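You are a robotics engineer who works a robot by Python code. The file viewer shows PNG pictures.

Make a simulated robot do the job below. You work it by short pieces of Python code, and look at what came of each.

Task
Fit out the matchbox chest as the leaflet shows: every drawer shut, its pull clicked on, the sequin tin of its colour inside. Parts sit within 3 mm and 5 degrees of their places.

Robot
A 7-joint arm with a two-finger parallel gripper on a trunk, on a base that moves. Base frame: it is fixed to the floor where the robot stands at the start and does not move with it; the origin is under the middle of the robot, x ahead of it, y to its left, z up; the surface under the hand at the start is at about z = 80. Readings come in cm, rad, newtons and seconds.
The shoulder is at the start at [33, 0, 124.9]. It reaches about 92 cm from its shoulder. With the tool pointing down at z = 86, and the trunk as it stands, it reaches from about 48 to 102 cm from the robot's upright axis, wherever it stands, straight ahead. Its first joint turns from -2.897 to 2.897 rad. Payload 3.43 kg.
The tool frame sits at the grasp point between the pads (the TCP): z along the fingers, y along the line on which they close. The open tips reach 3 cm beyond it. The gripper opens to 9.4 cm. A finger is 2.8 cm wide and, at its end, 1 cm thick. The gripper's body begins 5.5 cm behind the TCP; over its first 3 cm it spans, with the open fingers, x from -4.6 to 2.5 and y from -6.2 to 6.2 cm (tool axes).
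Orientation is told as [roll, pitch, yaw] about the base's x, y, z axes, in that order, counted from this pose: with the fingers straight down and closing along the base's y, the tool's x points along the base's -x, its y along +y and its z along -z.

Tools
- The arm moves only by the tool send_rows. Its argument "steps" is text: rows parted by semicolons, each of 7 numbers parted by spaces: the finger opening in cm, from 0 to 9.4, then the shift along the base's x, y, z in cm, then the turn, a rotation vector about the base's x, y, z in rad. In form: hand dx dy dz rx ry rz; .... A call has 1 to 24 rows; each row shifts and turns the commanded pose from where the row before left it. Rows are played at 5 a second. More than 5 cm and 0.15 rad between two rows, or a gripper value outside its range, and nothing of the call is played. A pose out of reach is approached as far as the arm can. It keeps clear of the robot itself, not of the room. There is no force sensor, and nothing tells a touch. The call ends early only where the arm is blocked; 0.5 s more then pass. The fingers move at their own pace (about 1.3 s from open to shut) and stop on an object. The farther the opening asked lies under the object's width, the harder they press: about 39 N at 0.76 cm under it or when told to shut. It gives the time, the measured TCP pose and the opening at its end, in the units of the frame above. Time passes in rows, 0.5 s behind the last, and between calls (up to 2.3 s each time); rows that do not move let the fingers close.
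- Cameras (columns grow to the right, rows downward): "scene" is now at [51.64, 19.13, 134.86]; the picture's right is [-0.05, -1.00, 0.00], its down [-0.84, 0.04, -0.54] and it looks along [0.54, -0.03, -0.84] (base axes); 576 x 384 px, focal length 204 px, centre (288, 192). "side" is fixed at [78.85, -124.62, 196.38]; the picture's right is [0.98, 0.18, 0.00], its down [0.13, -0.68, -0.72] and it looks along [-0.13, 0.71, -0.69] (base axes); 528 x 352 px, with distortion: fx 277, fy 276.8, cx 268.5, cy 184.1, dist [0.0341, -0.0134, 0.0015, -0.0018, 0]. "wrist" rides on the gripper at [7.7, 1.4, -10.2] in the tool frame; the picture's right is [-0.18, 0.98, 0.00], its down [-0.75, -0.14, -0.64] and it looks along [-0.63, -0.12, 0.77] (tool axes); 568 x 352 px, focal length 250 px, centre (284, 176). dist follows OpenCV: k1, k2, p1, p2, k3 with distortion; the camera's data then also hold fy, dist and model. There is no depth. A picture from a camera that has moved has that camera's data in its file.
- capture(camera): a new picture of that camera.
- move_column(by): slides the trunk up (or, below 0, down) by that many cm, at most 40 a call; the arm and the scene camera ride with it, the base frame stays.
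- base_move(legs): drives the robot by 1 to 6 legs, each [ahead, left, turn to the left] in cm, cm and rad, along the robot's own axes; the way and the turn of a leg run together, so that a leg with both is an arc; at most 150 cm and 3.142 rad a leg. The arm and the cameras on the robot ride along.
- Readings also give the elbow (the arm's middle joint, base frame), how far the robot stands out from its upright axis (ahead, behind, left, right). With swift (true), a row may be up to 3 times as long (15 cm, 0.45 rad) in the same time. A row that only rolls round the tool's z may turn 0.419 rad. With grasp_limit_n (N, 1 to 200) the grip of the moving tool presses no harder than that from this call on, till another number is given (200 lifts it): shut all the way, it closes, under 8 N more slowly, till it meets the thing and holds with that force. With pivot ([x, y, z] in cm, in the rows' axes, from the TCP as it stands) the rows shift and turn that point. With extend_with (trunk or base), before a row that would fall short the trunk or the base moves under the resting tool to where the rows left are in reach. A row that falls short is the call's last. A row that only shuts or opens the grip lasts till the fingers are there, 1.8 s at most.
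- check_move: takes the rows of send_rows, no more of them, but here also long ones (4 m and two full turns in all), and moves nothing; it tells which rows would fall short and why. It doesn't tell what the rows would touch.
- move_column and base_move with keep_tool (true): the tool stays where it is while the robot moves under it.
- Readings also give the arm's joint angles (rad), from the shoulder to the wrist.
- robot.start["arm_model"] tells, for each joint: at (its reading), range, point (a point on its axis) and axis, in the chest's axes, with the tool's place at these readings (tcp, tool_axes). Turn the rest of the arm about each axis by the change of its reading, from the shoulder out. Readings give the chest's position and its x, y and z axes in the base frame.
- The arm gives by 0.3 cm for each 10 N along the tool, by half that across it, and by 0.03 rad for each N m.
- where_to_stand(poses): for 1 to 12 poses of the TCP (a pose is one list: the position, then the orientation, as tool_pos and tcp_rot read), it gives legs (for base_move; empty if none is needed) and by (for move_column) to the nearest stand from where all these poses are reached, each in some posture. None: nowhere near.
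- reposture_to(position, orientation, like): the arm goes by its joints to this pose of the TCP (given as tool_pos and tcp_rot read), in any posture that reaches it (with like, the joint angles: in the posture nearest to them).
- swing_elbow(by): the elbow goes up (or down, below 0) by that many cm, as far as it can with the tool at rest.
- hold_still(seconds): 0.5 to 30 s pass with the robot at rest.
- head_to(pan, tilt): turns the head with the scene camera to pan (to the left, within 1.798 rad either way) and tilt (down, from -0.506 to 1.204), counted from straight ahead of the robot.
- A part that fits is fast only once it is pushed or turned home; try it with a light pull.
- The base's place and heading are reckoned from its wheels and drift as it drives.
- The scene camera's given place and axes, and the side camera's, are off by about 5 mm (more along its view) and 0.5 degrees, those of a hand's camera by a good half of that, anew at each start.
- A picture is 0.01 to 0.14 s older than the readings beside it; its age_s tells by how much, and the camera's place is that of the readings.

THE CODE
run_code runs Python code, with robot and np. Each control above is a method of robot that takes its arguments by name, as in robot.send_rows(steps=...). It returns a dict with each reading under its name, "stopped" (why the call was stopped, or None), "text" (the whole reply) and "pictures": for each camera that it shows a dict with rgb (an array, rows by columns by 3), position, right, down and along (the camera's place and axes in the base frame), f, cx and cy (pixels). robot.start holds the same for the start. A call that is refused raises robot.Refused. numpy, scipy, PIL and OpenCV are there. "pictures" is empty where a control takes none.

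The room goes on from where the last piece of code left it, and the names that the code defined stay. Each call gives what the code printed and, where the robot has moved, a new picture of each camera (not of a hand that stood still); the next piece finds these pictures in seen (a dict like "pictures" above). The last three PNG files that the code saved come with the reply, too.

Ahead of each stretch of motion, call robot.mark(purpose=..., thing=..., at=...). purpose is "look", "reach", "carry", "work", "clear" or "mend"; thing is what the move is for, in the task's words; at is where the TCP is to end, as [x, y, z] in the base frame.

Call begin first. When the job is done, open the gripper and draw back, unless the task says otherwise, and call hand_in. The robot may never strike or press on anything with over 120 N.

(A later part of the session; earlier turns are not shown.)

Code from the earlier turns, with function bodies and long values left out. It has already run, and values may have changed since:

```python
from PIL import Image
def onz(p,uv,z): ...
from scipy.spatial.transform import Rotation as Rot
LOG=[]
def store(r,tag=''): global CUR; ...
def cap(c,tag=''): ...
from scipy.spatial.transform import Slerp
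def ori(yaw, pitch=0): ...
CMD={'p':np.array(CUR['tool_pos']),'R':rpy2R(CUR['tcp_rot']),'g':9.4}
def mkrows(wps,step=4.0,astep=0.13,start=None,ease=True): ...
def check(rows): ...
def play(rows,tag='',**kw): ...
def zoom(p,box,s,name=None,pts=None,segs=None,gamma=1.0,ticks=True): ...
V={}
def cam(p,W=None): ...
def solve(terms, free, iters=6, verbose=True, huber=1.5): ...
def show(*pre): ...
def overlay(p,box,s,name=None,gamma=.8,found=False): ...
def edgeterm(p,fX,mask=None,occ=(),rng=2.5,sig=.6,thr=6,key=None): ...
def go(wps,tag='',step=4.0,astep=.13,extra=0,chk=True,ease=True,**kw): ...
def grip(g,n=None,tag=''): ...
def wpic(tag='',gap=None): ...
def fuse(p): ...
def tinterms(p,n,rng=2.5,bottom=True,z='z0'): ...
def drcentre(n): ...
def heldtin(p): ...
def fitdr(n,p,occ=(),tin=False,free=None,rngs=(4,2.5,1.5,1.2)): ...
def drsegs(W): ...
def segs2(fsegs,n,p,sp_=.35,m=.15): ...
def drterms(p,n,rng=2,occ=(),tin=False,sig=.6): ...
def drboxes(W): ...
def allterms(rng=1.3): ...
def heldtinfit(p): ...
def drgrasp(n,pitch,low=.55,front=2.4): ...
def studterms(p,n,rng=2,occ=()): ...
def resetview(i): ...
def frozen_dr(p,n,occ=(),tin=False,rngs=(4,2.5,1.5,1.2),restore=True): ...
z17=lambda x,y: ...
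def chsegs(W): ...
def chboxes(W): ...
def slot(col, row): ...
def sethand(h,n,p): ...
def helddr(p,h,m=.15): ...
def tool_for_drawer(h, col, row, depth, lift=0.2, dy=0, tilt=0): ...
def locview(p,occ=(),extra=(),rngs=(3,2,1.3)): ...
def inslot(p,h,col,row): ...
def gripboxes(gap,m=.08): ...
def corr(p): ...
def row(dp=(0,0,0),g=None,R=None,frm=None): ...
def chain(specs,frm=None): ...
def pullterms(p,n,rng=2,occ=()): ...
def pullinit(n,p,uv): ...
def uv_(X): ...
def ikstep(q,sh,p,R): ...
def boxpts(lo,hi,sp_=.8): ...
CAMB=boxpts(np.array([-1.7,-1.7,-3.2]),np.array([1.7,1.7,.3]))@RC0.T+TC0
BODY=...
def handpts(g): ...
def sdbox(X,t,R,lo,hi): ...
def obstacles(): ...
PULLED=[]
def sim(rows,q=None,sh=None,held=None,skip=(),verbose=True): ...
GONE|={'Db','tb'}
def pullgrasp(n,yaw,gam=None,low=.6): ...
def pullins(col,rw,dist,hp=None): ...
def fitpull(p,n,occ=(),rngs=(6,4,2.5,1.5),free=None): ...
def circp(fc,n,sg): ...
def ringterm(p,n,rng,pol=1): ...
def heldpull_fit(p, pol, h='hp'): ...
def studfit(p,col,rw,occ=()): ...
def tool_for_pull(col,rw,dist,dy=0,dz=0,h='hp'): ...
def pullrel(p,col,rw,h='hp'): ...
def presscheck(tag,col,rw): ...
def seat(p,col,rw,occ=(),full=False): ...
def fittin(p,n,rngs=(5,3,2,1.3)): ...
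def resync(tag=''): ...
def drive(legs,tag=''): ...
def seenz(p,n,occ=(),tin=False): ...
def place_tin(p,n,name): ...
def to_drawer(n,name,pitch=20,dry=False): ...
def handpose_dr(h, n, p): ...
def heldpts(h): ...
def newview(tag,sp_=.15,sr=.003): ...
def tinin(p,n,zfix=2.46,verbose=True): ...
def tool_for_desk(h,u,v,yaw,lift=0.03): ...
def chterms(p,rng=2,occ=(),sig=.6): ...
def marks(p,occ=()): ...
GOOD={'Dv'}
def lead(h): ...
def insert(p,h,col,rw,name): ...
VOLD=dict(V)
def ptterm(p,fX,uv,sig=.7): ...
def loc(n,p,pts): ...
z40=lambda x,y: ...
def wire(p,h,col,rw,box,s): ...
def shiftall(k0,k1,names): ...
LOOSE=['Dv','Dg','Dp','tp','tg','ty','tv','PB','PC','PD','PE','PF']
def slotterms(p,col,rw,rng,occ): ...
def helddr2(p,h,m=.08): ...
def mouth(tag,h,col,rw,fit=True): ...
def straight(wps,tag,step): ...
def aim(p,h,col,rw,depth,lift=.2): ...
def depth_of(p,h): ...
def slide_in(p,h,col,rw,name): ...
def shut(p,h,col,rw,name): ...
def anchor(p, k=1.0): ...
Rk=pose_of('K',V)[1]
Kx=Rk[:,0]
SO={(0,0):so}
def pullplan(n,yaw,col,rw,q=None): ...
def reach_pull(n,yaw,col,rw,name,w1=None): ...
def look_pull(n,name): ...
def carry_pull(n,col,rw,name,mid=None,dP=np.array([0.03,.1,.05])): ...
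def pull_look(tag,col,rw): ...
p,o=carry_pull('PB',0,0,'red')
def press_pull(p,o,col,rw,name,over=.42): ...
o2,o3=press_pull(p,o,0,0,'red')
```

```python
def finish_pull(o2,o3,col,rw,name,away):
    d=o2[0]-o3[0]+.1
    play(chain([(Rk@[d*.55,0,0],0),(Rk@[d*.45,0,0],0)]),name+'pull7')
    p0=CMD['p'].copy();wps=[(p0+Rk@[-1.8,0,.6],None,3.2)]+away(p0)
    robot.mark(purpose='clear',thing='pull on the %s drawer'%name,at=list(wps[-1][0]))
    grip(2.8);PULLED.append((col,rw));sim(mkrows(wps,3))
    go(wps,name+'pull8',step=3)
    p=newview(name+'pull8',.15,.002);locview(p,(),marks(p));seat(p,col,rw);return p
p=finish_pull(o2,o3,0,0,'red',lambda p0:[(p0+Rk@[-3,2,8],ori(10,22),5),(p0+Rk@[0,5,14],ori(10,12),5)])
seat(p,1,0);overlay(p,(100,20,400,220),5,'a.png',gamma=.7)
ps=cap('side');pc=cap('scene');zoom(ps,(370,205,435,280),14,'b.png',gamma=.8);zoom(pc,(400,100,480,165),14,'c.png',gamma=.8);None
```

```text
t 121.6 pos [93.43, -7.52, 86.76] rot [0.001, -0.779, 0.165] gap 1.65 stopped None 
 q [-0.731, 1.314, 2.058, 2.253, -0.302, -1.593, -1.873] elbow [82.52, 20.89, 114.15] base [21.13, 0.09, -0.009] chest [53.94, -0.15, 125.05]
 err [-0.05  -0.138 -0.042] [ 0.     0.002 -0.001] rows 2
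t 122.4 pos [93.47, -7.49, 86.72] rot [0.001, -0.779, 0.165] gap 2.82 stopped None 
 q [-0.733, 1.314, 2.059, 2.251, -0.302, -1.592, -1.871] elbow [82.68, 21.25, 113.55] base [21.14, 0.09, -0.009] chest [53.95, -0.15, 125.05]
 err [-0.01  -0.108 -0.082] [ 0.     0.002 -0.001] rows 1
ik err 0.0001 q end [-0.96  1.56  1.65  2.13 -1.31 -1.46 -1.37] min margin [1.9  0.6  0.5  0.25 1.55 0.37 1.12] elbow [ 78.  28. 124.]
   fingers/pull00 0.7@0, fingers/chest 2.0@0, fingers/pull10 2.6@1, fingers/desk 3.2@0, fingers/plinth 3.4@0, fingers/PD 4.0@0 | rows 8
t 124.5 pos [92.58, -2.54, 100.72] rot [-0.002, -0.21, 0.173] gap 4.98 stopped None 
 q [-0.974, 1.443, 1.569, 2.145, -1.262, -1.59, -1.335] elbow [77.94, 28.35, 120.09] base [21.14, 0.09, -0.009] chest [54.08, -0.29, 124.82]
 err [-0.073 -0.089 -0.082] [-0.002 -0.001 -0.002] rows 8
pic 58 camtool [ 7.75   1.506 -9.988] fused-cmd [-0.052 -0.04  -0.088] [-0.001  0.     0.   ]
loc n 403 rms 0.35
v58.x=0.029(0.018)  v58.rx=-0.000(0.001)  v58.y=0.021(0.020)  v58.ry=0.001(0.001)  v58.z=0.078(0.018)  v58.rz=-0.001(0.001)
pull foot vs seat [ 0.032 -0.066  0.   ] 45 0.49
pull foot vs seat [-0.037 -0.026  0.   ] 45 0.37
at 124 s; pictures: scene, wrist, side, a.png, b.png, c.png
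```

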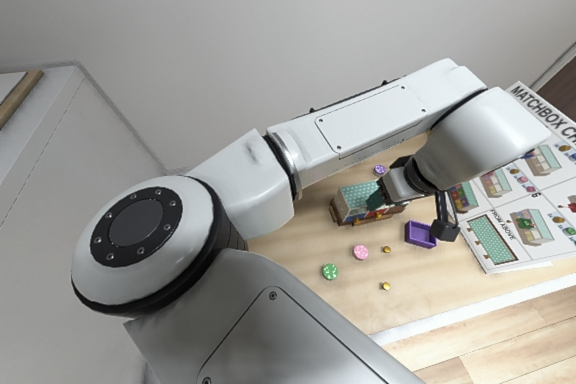

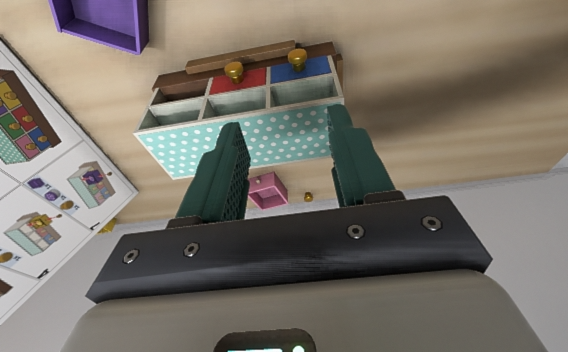

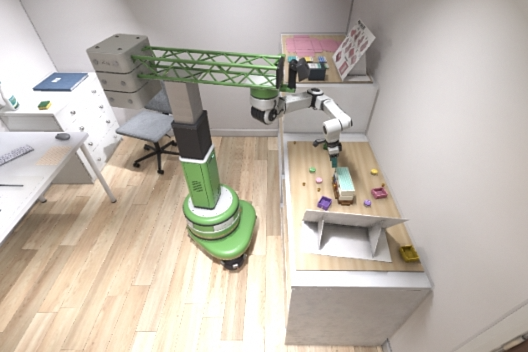

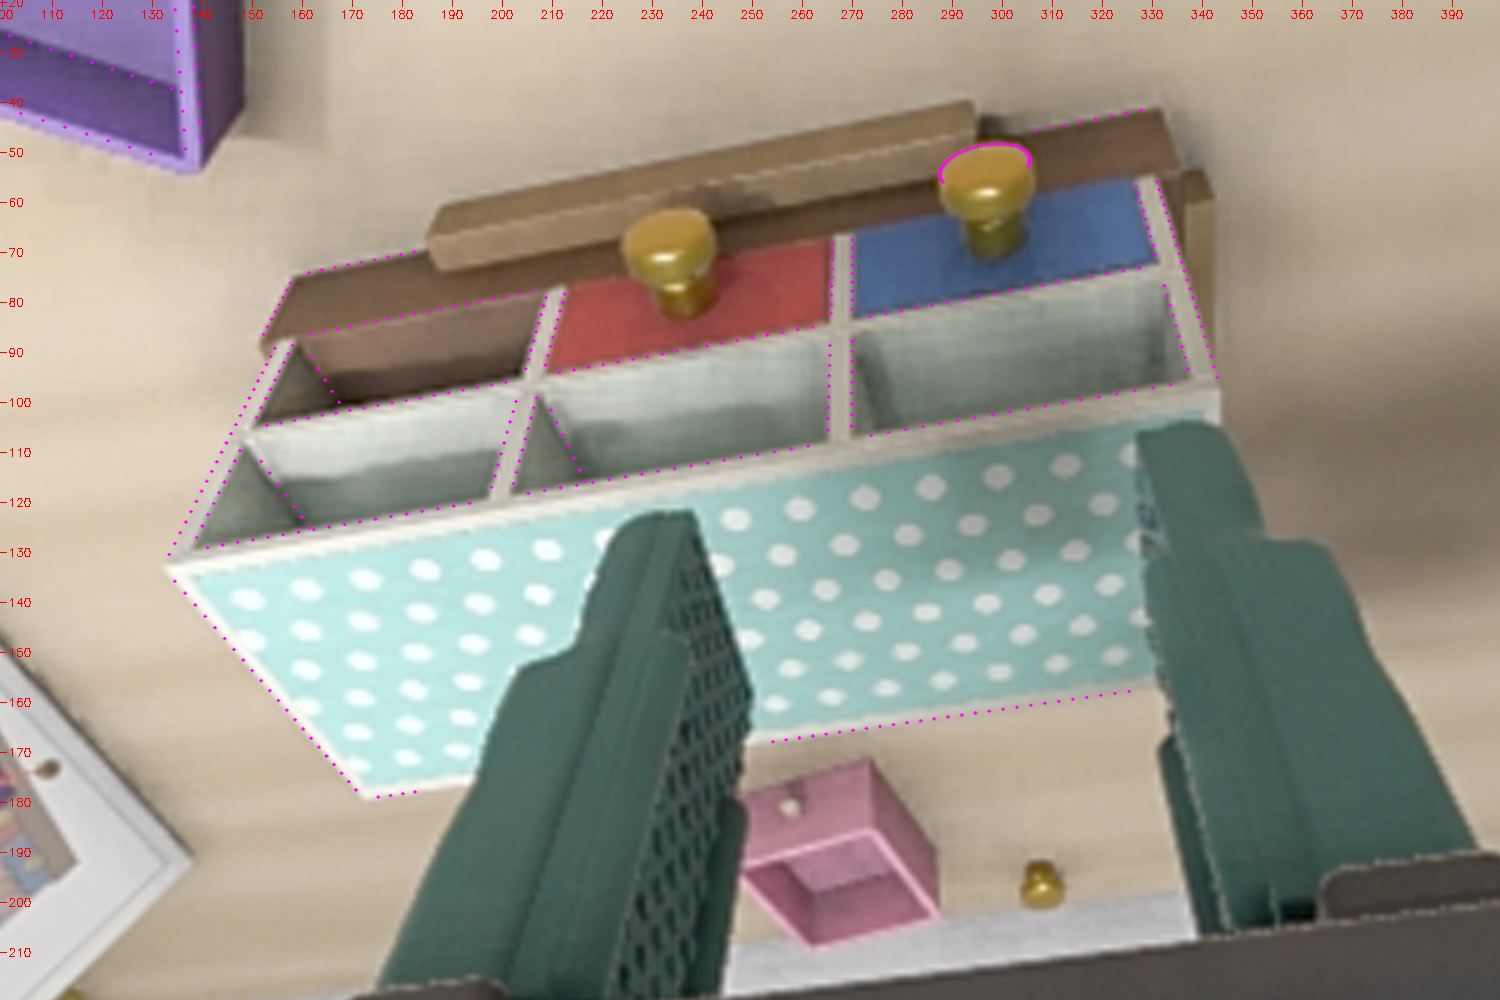

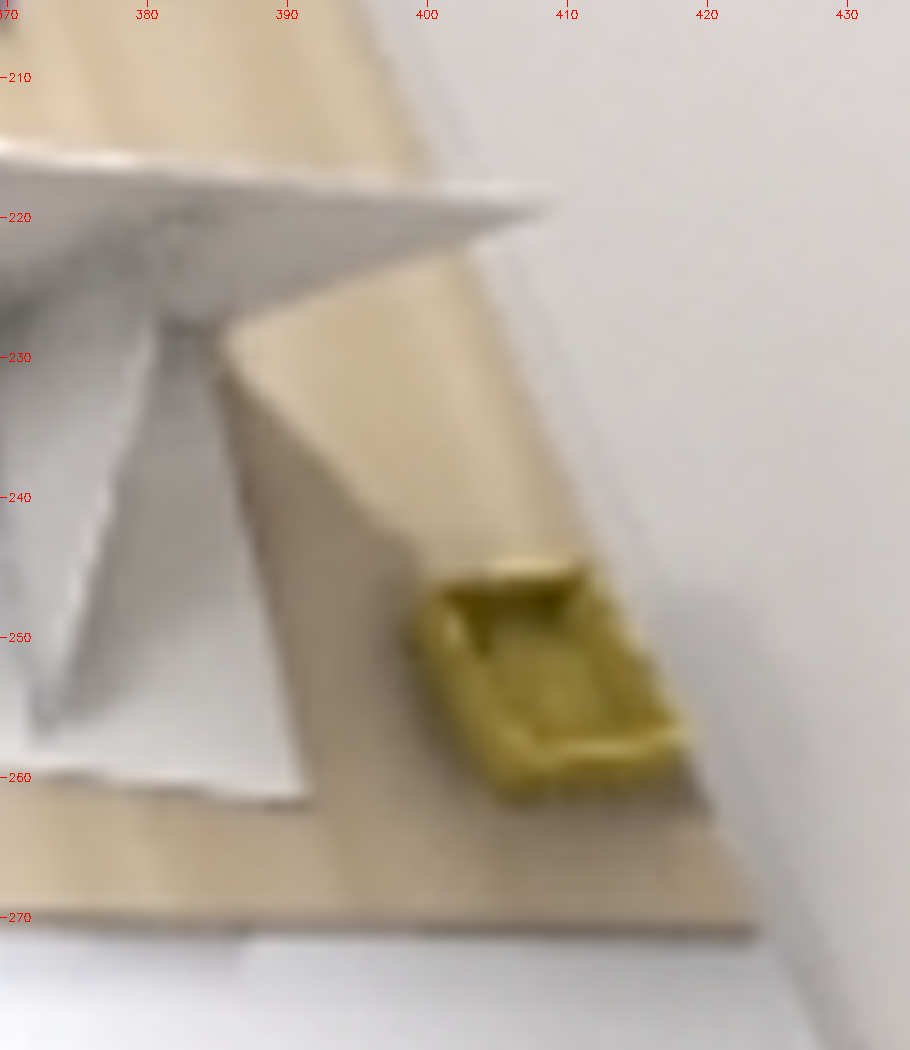

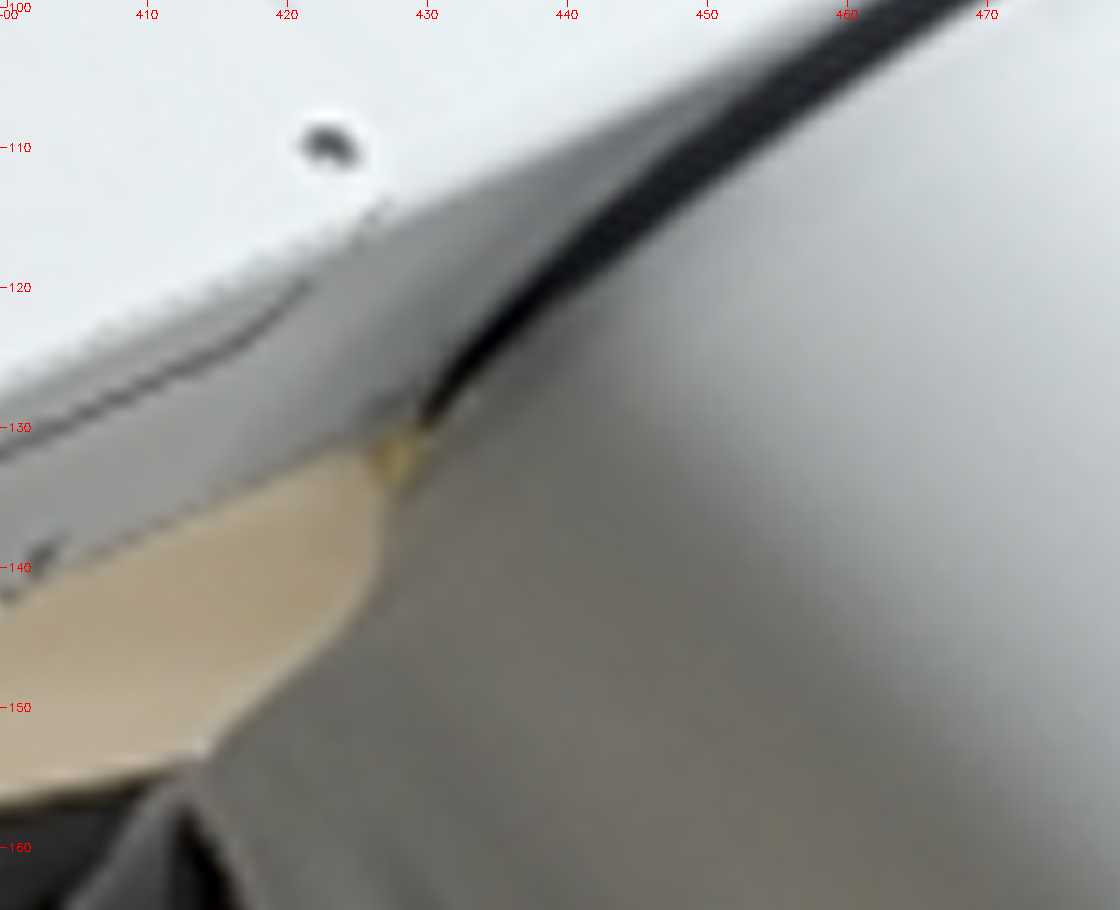

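```python
PS=ps
zoom(LOG[58],(0,120,568,260),2.8,'a.png',gamma=.9);zoom(LOG[32],(0,100,568,260),2.8,'b.png',gamma=.9);zoom(ps,(285,135,400,235),11,'c.png',gamma=.9)
c=cam(LOG[58])
for uv in[(250,208.5),(330,197.5),(480,178),(150,220.5)]:print(uv,uv_(onz(c,uv,V['z0'])))
print('leaflet far bottom',onz(c,(138,191.5),V['z0']),uv_(onz(c,(138,191.5),V['z0'])))
Vs=dict(V);V.update(VOLD);c=cam(LOG[12]);V.update(Vs)
for uv in[(300,207.5),(480,162),(560,140)]:print(uv,uv_(onz(c,uv,VOLD['z0'])))
```

```text
(250, 208.5) [126.109 -31.66   80.905]
(330, 197.5) [125.713 -14.416  80.905]
(480, 178) [125.452  14.229  80.905]
(150, 220.5) [125.917 -55.153  80.905]
leaflet far bottom [122.12  -30.201  80.905] [115.136 -50.688  80.905]
(300, 207.5) [123.593  -3.755  80.839]
(480, 162) [124.556  17.221  80.839]
(560, 140) [124.641  24.576  80.839]
at 124 s; pictures: a.png, b.png, c.png
```

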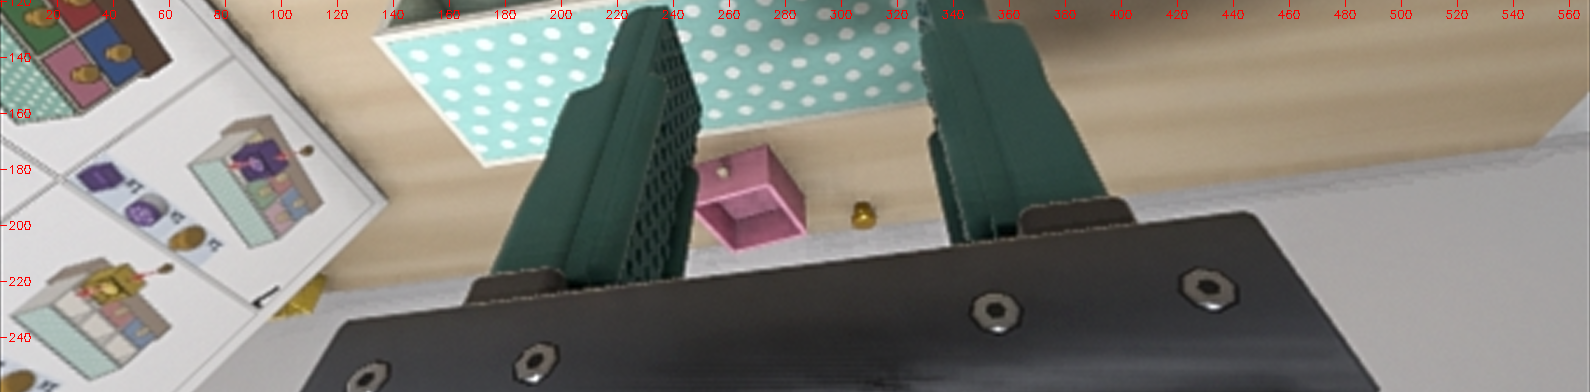

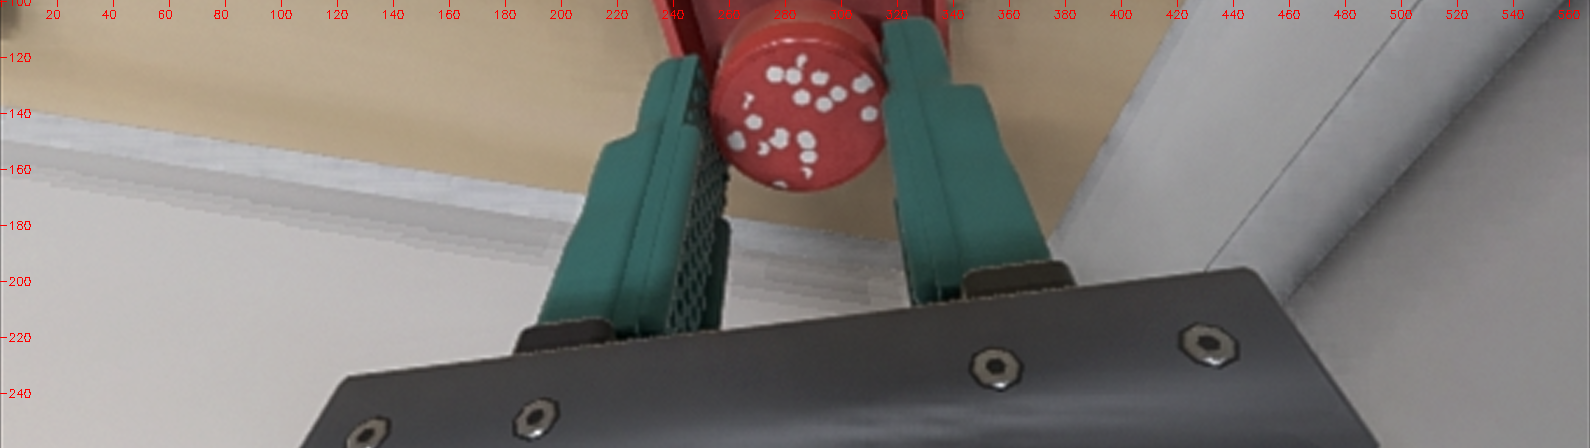

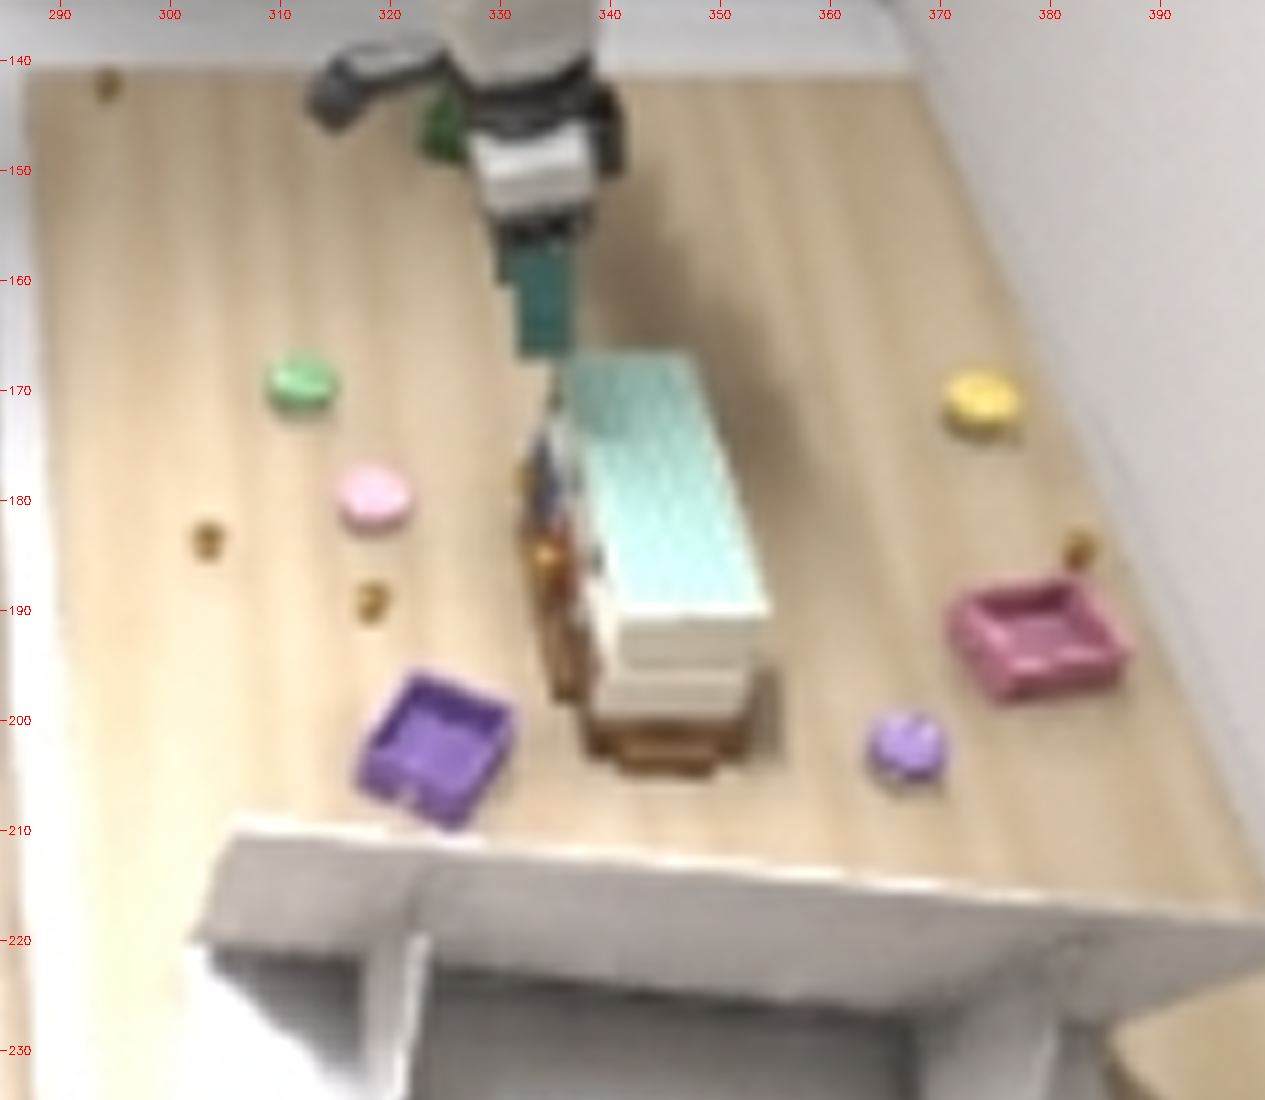

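```python
import inspect, types
names=[k for k,v in globals().items() if isinstance(v,types.FunctionType)]
print(names)
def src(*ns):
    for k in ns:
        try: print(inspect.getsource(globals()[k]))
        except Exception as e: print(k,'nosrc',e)
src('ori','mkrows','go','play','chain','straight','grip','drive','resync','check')
```

```text
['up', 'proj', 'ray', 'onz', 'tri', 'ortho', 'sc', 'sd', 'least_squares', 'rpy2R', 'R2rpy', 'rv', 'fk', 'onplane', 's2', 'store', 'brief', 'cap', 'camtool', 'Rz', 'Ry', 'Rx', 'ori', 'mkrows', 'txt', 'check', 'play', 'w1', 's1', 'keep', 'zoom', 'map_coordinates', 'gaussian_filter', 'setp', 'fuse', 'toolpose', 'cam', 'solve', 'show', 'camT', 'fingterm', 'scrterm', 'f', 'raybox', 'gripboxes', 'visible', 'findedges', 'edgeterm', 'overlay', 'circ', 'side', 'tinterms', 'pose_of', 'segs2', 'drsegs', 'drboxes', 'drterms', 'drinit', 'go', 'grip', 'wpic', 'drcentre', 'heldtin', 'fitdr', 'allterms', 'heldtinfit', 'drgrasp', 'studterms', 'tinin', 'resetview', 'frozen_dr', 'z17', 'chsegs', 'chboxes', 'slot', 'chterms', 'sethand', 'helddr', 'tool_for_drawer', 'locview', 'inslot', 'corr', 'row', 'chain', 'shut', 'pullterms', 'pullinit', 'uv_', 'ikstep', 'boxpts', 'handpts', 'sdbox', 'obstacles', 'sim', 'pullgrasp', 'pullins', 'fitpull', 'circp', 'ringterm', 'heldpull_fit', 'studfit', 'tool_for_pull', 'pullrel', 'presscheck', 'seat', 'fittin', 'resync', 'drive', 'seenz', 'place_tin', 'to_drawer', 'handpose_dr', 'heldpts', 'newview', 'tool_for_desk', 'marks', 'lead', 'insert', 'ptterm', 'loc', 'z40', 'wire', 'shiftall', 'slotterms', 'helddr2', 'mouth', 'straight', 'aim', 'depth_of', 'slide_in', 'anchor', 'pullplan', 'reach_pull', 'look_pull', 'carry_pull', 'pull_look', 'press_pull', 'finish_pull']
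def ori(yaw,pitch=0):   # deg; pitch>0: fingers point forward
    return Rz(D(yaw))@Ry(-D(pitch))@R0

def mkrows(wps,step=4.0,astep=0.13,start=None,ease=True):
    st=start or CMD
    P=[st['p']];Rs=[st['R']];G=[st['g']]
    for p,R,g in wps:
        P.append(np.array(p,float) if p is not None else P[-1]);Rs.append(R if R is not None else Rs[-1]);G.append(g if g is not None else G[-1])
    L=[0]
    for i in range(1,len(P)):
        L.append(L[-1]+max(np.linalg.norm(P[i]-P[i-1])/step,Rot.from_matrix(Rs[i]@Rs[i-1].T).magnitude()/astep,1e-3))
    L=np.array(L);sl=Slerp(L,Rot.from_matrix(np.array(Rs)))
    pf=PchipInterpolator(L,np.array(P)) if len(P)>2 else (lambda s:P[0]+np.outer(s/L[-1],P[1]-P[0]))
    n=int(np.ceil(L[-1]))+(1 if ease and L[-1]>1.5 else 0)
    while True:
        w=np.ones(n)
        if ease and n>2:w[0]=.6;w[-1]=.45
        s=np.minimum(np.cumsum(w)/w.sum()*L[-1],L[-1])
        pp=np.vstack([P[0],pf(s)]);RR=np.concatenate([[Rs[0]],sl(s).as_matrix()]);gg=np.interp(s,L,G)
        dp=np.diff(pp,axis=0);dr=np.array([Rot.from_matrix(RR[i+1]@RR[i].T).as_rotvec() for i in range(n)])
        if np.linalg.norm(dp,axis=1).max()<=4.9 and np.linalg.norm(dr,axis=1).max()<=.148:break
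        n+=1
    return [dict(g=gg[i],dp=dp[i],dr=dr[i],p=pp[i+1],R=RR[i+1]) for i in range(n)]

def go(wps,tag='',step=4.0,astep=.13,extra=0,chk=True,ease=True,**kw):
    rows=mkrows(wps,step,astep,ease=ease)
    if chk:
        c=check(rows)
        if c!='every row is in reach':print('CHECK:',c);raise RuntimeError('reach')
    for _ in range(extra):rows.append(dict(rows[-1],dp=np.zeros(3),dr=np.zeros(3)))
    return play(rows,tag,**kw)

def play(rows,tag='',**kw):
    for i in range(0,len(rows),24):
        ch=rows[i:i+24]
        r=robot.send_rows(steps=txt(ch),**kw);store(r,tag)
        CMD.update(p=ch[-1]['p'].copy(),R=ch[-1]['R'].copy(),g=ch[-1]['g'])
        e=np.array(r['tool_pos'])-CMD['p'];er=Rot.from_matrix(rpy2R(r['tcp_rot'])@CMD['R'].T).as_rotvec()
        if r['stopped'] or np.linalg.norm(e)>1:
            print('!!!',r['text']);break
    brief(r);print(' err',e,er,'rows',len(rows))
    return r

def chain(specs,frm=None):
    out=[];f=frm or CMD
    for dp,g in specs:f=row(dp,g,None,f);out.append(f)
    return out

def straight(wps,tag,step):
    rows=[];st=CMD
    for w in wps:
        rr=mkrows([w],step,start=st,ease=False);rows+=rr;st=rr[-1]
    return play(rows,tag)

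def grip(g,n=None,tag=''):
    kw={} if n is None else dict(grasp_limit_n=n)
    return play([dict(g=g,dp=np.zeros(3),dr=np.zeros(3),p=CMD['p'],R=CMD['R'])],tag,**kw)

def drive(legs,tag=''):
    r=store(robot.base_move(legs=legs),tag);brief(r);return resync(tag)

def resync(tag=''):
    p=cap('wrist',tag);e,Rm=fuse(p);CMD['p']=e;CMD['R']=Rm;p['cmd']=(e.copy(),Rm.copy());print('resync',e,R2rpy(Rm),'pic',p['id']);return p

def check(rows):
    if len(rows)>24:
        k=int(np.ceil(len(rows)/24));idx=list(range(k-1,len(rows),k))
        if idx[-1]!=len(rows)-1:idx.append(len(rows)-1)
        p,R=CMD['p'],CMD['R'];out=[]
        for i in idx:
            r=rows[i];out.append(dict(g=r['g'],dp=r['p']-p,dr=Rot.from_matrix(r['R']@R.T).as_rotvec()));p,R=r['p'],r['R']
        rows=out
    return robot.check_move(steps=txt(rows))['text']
at 124 s; pictures: none, as the robot has not moved
```

```python
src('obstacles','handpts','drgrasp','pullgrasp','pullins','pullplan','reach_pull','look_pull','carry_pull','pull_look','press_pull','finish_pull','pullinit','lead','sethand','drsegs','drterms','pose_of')
print(BODY.min(0),BODY.max(0),CAMB.min(0),CAMB.max(0))
print(LOOSE,GONE,GOOD)
```

```text
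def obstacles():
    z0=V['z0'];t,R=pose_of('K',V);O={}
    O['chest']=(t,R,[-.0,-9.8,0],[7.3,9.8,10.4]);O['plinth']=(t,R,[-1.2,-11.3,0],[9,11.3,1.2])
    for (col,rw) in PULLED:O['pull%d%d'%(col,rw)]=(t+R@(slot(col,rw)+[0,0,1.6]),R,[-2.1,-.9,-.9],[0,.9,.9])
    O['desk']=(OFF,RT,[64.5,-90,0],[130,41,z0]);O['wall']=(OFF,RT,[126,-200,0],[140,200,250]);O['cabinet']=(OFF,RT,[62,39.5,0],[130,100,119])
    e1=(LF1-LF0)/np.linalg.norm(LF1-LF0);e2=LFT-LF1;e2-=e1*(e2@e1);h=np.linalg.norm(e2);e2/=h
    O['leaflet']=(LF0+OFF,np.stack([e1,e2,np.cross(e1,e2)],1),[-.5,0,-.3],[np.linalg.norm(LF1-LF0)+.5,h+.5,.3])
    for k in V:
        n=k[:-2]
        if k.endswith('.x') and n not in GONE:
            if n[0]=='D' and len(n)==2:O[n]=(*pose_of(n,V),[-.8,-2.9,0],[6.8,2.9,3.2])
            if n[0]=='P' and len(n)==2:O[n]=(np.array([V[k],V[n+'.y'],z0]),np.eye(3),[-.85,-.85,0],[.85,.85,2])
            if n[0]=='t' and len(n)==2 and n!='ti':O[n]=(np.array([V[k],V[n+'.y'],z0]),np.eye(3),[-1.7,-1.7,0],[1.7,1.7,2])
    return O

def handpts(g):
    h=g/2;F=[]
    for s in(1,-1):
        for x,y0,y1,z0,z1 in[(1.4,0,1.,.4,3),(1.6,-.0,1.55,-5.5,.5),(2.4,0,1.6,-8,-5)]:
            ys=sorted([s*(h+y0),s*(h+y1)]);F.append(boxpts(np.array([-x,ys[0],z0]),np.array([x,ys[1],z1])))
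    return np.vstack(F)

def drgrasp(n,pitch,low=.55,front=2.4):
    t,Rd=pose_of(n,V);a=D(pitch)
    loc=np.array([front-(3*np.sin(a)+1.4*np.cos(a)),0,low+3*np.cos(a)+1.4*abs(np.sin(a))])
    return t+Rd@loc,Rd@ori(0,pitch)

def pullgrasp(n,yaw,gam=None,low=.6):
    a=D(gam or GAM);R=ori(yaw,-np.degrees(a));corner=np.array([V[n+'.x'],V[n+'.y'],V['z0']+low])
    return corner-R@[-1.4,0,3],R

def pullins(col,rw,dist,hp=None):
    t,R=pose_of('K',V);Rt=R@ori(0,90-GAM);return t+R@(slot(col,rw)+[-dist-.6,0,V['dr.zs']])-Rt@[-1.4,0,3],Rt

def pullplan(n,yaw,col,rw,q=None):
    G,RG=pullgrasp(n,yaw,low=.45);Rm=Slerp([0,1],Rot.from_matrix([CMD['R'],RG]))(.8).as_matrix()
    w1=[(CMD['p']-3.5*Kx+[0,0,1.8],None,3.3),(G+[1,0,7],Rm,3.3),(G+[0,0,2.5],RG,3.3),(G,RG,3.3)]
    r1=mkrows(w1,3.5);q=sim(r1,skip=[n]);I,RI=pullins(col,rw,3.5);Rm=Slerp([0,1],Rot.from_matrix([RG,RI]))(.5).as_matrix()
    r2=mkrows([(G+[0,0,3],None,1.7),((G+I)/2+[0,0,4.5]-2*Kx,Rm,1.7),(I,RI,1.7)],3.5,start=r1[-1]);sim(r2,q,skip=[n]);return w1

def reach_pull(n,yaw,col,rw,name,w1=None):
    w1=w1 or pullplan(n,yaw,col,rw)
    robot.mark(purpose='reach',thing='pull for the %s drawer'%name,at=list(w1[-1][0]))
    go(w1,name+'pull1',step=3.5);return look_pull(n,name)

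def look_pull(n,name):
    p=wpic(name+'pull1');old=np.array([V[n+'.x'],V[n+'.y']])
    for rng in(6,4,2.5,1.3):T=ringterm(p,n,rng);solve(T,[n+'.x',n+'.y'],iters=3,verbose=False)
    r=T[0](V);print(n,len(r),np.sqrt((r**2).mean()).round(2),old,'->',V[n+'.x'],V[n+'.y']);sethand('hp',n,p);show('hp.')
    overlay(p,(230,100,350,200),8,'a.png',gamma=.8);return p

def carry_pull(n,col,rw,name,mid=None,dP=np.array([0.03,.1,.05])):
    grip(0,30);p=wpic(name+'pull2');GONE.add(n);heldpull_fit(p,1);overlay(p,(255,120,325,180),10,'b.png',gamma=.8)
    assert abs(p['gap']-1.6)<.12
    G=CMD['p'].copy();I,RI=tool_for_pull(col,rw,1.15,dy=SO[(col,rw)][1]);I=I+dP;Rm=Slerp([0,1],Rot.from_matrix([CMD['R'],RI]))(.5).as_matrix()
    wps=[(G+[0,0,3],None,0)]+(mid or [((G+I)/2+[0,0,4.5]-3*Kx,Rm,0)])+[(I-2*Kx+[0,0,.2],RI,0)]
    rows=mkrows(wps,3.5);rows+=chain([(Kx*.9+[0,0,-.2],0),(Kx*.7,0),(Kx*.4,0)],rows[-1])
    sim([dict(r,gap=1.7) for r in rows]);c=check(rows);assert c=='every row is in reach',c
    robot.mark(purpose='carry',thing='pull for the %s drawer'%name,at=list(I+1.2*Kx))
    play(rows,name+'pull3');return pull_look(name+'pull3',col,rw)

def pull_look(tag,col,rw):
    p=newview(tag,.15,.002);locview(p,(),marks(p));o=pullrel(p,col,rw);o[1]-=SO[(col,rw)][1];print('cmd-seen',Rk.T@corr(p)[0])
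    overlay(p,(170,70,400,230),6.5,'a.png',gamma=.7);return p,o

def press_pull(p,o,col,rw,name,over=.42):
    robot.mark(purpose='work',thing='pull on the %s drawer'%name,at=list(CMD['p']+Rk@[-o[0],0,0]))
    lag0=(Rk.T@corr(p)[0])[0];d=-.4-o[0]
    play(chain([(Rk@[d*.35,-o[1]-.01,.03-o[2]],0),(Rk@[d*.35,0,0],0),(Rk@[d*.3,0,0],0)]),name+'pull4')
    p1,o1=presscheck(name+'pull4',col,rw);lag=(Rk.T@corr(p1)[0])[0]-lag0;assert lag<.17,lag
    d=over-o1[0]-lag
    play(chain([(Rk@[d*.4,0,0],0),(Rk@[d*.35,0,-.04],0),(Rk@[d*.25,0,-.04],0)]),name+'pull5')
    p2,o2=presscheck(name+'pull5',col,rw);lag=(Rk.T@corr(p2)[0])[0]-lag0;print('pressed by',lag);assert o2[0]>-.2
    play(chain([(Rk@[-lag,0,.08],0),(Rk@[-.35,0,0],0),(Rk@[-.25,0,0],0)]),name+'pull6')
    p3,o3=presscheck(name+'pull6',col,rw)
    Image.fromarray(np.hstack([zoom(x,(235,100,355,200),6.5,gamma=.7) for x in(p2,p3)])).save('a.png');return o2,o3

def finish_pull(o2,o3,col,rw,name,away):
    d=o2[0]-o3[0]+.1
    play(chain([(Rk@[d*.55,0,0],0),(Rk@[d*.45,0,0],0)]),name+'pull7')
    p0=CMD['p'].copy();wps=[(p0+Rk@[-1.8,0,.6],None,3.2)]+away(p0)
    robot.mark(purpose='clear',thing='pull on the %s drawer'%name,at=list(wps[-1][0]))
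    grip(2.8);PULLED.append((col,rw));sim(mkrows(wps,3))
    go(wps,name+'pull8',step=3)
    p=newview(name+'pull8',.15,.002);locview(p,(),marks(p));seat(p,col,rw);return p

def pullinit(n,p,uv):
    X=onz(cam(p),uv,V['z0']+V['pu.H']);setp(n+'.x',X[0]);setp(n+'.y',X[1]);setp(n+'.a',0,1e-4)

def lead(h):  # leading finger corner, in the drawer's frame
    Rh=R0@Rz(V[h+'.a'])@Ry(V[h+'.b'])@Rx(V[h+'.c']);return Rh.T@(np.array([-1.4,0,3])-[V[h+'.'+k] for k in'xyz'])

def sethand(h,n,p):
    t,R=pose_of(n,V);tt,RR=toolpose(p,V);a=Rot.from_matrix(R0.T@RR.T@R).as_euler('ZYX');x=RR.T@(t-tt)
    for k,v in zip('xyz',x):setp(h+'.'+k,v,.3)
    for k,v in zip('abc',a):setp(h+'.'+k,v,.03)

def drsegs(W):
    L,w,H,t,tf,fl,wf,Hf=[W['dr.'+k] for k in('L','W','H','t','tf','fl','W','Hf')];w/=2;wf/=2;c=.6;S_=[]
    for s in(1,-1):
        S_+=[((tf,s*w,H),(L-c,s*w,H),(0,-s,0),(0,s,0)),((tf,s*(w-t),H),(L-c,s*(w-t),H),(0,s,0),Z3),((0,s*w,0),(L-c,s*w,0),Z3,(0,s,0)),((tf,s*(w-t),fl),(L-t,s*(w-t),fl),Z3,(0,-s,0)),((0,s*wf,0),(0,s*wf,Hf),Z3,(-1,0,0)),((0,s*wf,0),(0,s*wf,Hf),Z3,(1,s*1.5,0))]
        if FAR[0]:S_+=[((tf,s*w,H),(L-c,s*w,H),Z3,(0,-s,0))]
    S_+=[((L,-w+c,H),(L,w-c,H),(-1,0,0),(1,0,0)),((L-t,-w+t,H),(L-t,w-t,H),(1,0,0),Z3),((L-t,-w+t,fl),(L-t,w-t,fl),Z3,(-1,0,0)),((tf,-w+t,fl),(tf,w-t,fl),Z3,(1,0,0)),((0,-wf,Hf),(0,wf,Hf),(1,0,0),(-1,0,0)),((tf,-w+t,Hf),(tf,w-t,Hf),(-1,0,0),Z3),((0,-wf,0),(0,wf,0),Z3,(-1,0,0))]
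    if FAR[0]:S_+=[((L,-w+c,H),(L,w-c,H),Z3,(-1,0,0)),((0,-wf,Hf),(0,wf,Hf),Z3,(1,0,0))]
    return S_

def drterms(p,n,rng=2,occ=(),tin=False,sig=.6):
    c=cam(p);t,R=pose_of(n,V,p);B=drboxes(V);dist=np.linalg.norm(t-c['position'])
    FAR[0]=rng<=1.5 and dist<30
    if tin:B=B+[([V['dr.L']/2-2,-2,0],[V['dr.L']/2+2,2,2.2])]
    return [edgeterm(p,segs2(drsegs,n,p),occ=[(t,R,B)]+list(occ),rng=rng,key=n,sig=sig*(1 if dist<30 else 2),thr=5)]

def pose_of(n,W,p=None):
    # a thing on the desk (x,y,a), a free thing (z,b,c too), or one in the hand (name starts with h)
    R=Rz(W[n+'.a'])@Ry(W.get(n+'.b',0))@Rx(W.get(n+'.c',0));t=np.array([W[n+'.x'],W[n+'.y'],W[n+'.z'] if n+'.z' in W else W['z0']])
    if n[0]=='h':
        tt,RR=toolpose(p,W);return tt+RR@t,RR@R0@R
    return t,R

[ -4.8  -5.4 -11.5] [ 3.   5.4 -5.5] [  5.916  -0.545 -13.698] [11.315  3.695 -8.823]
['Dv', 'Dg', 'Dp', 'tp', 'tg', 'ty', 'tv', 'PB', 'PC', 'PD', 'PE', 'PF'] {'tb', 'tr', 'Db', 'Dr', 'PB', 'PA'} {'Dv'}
at 124 s; pictures: none, as the robot has not moved
```

```python
pS=cap('side','y0');pC=cap('scene','y0');pW=wpic('y0')
zoom(pS,(230,120,480,330),4.5,'a.png');zoom(pC,(0,0,576,384),2,'b.png');zoom(pW,(0,0,568,352),2,'c.png')
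print(CUR)
```

```text
pic 63 camtool [ 7.75   1.506 -9.988] fused-cmd [-0.052 -0.04  -0.088] [-0.001  0.     0.   ]
{'stopped': None, 'text': "time: 124.5\ntool_pos: [92.58, -2.54, 100.72]\ntcp_rot: [-0.002, -0.21, 0.173]\nfinger_gap: 4.98\njoint angles: [-0.974, 1.443, 1.569, 2.145, -1.262, -1.59, -1.335]\nelbow: [77.94, 28.35, 120.09]\njoints allow a turn about the tool's z of: [0.175, -1.745]\ntrunk travel left (down, up): [-44.4, 16.6]\nrobot x, y, heading: [21.14, 0.09, -0.009]\nstands out: [78.4, 45.0, 35.4, 29.0]\nchest position: [54.08, -0.29, 124.82]\nchest axes: [[1.0, -0.0028, -0.0002], [0.0028, 1.0, -0.0001], [0.0002, 0.0001, 1.0]]\nhead pan, tilt: [-0.052, 1.002]", 'time': 124.5, 'tool_pos': [92.58, -2.54, 100.72], 'tcp_rot': [-0.002, -0.21, 0.173], 'finger_gap': 4.98, 'joint angles': [-0.974, 1.443, 1.569, 2.145, -1.262, -1.59, -1.335], 'elbow': [77.94, 28.35, 120.09], "joints allow a turn about the tool's z of": [0.175, -1.745], 'trunk travel left (down, up)': [-44.4, 16.6], 'robot x, y, heading': [21.14, 0.09, -0.009], 'stands out': [78.4, 45.0, 35.4, 29.0], 'chest position': [54.08, -0.29, 124.82], 'chest axes': [[1.0, -0.0028, -0.0002], [0.0028, 1.0, -0.0001], [0.0002, 0.0001, 1.0]], 'head pan, tilt': [-0.052, 1.002], 'pictures': {}}
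at 124 s; pictures: a.png, b.png, c.png
```

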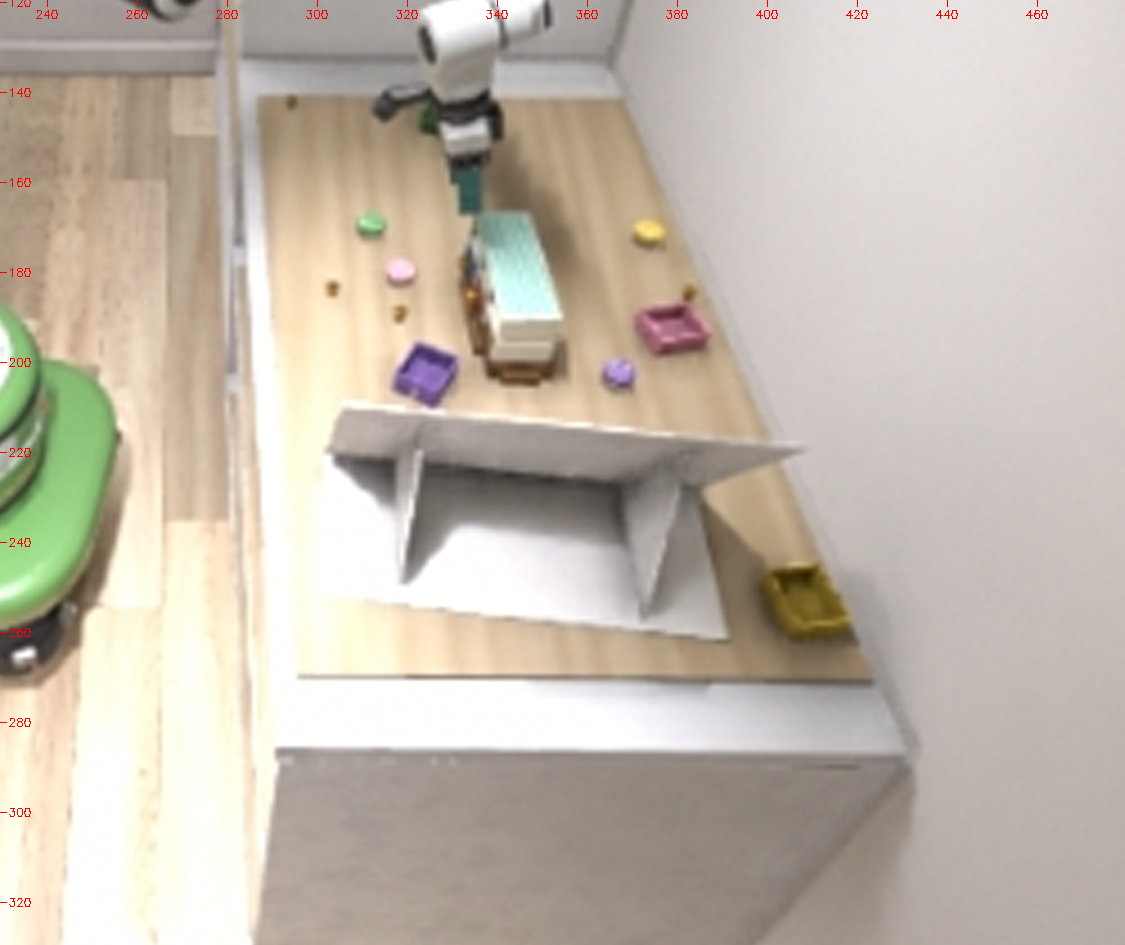

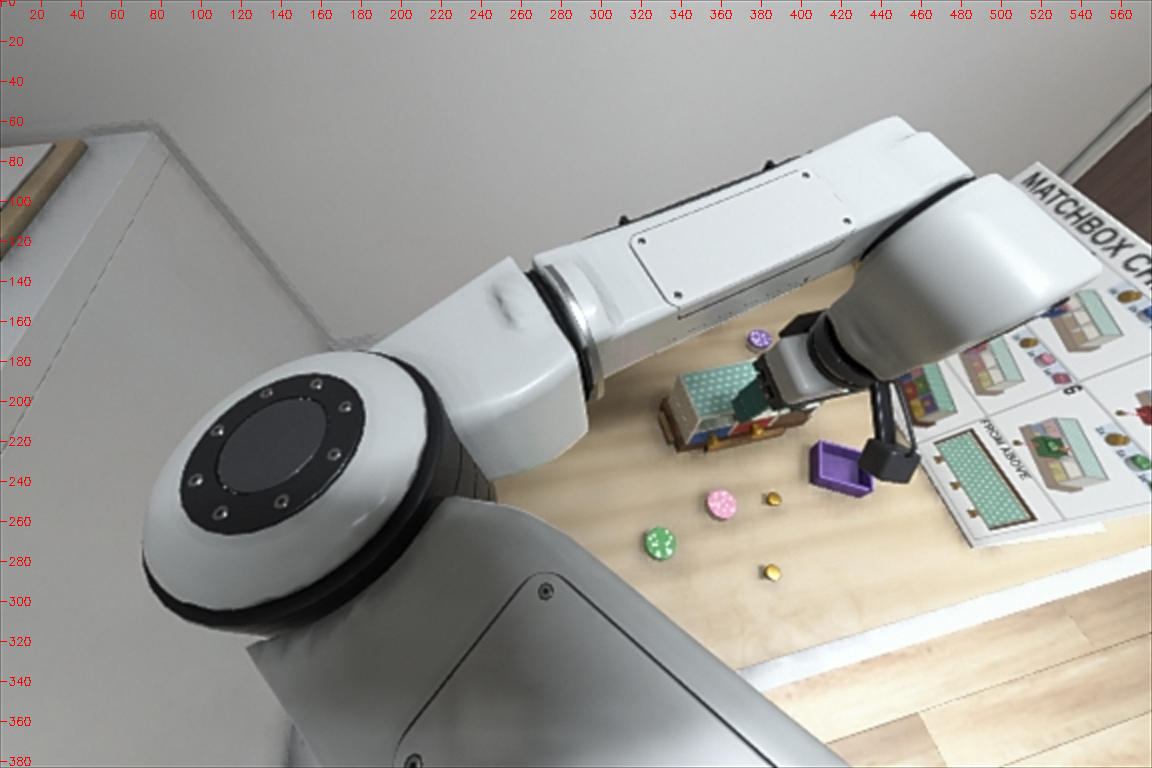

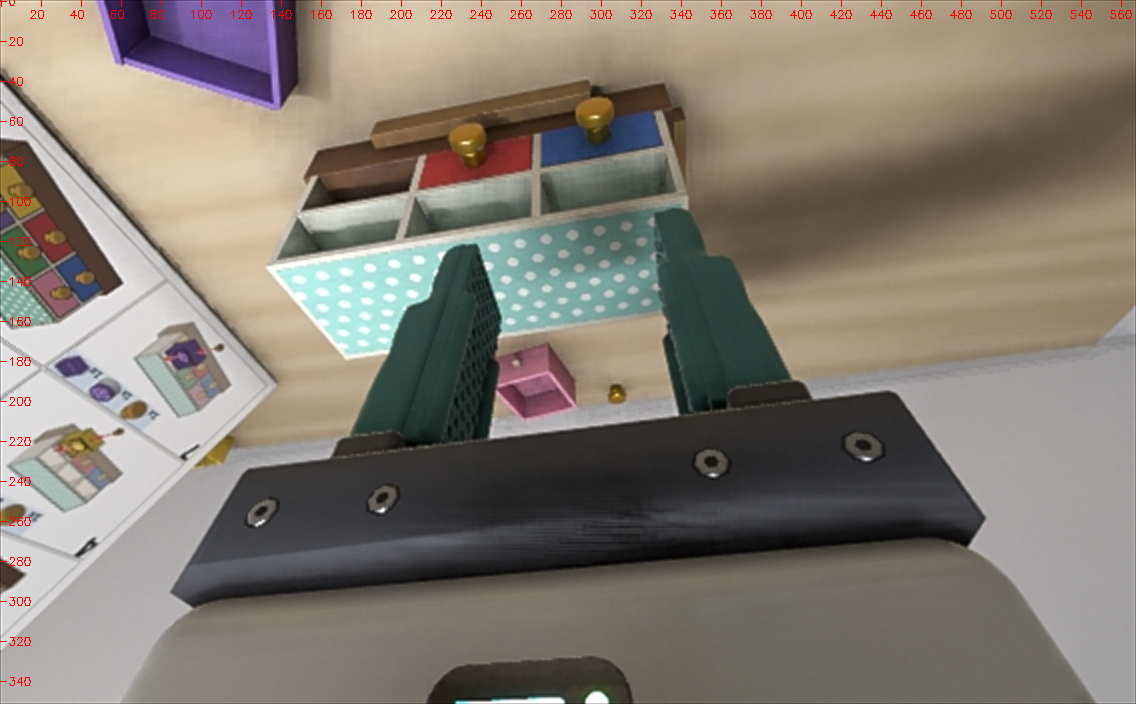

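```python
ims=[cap('side','y0')['rgb'].astype(float) for _ in range(6)]
pSa=dict(pS);pSa['rgb']=np.mean(ims,0).round().astype(np.uint8)
zoom(pSa,(380,225,450,300),14,'a.png',gamma=.8);zoom(pSa,(285,125,395,215),10,'b.png',gamma=.8);zoom(pW,(80,160,340,260),5,'c.png',gamma=.8)
```

```text
at 124 s; pictures: a.png, b.png, c.png
```

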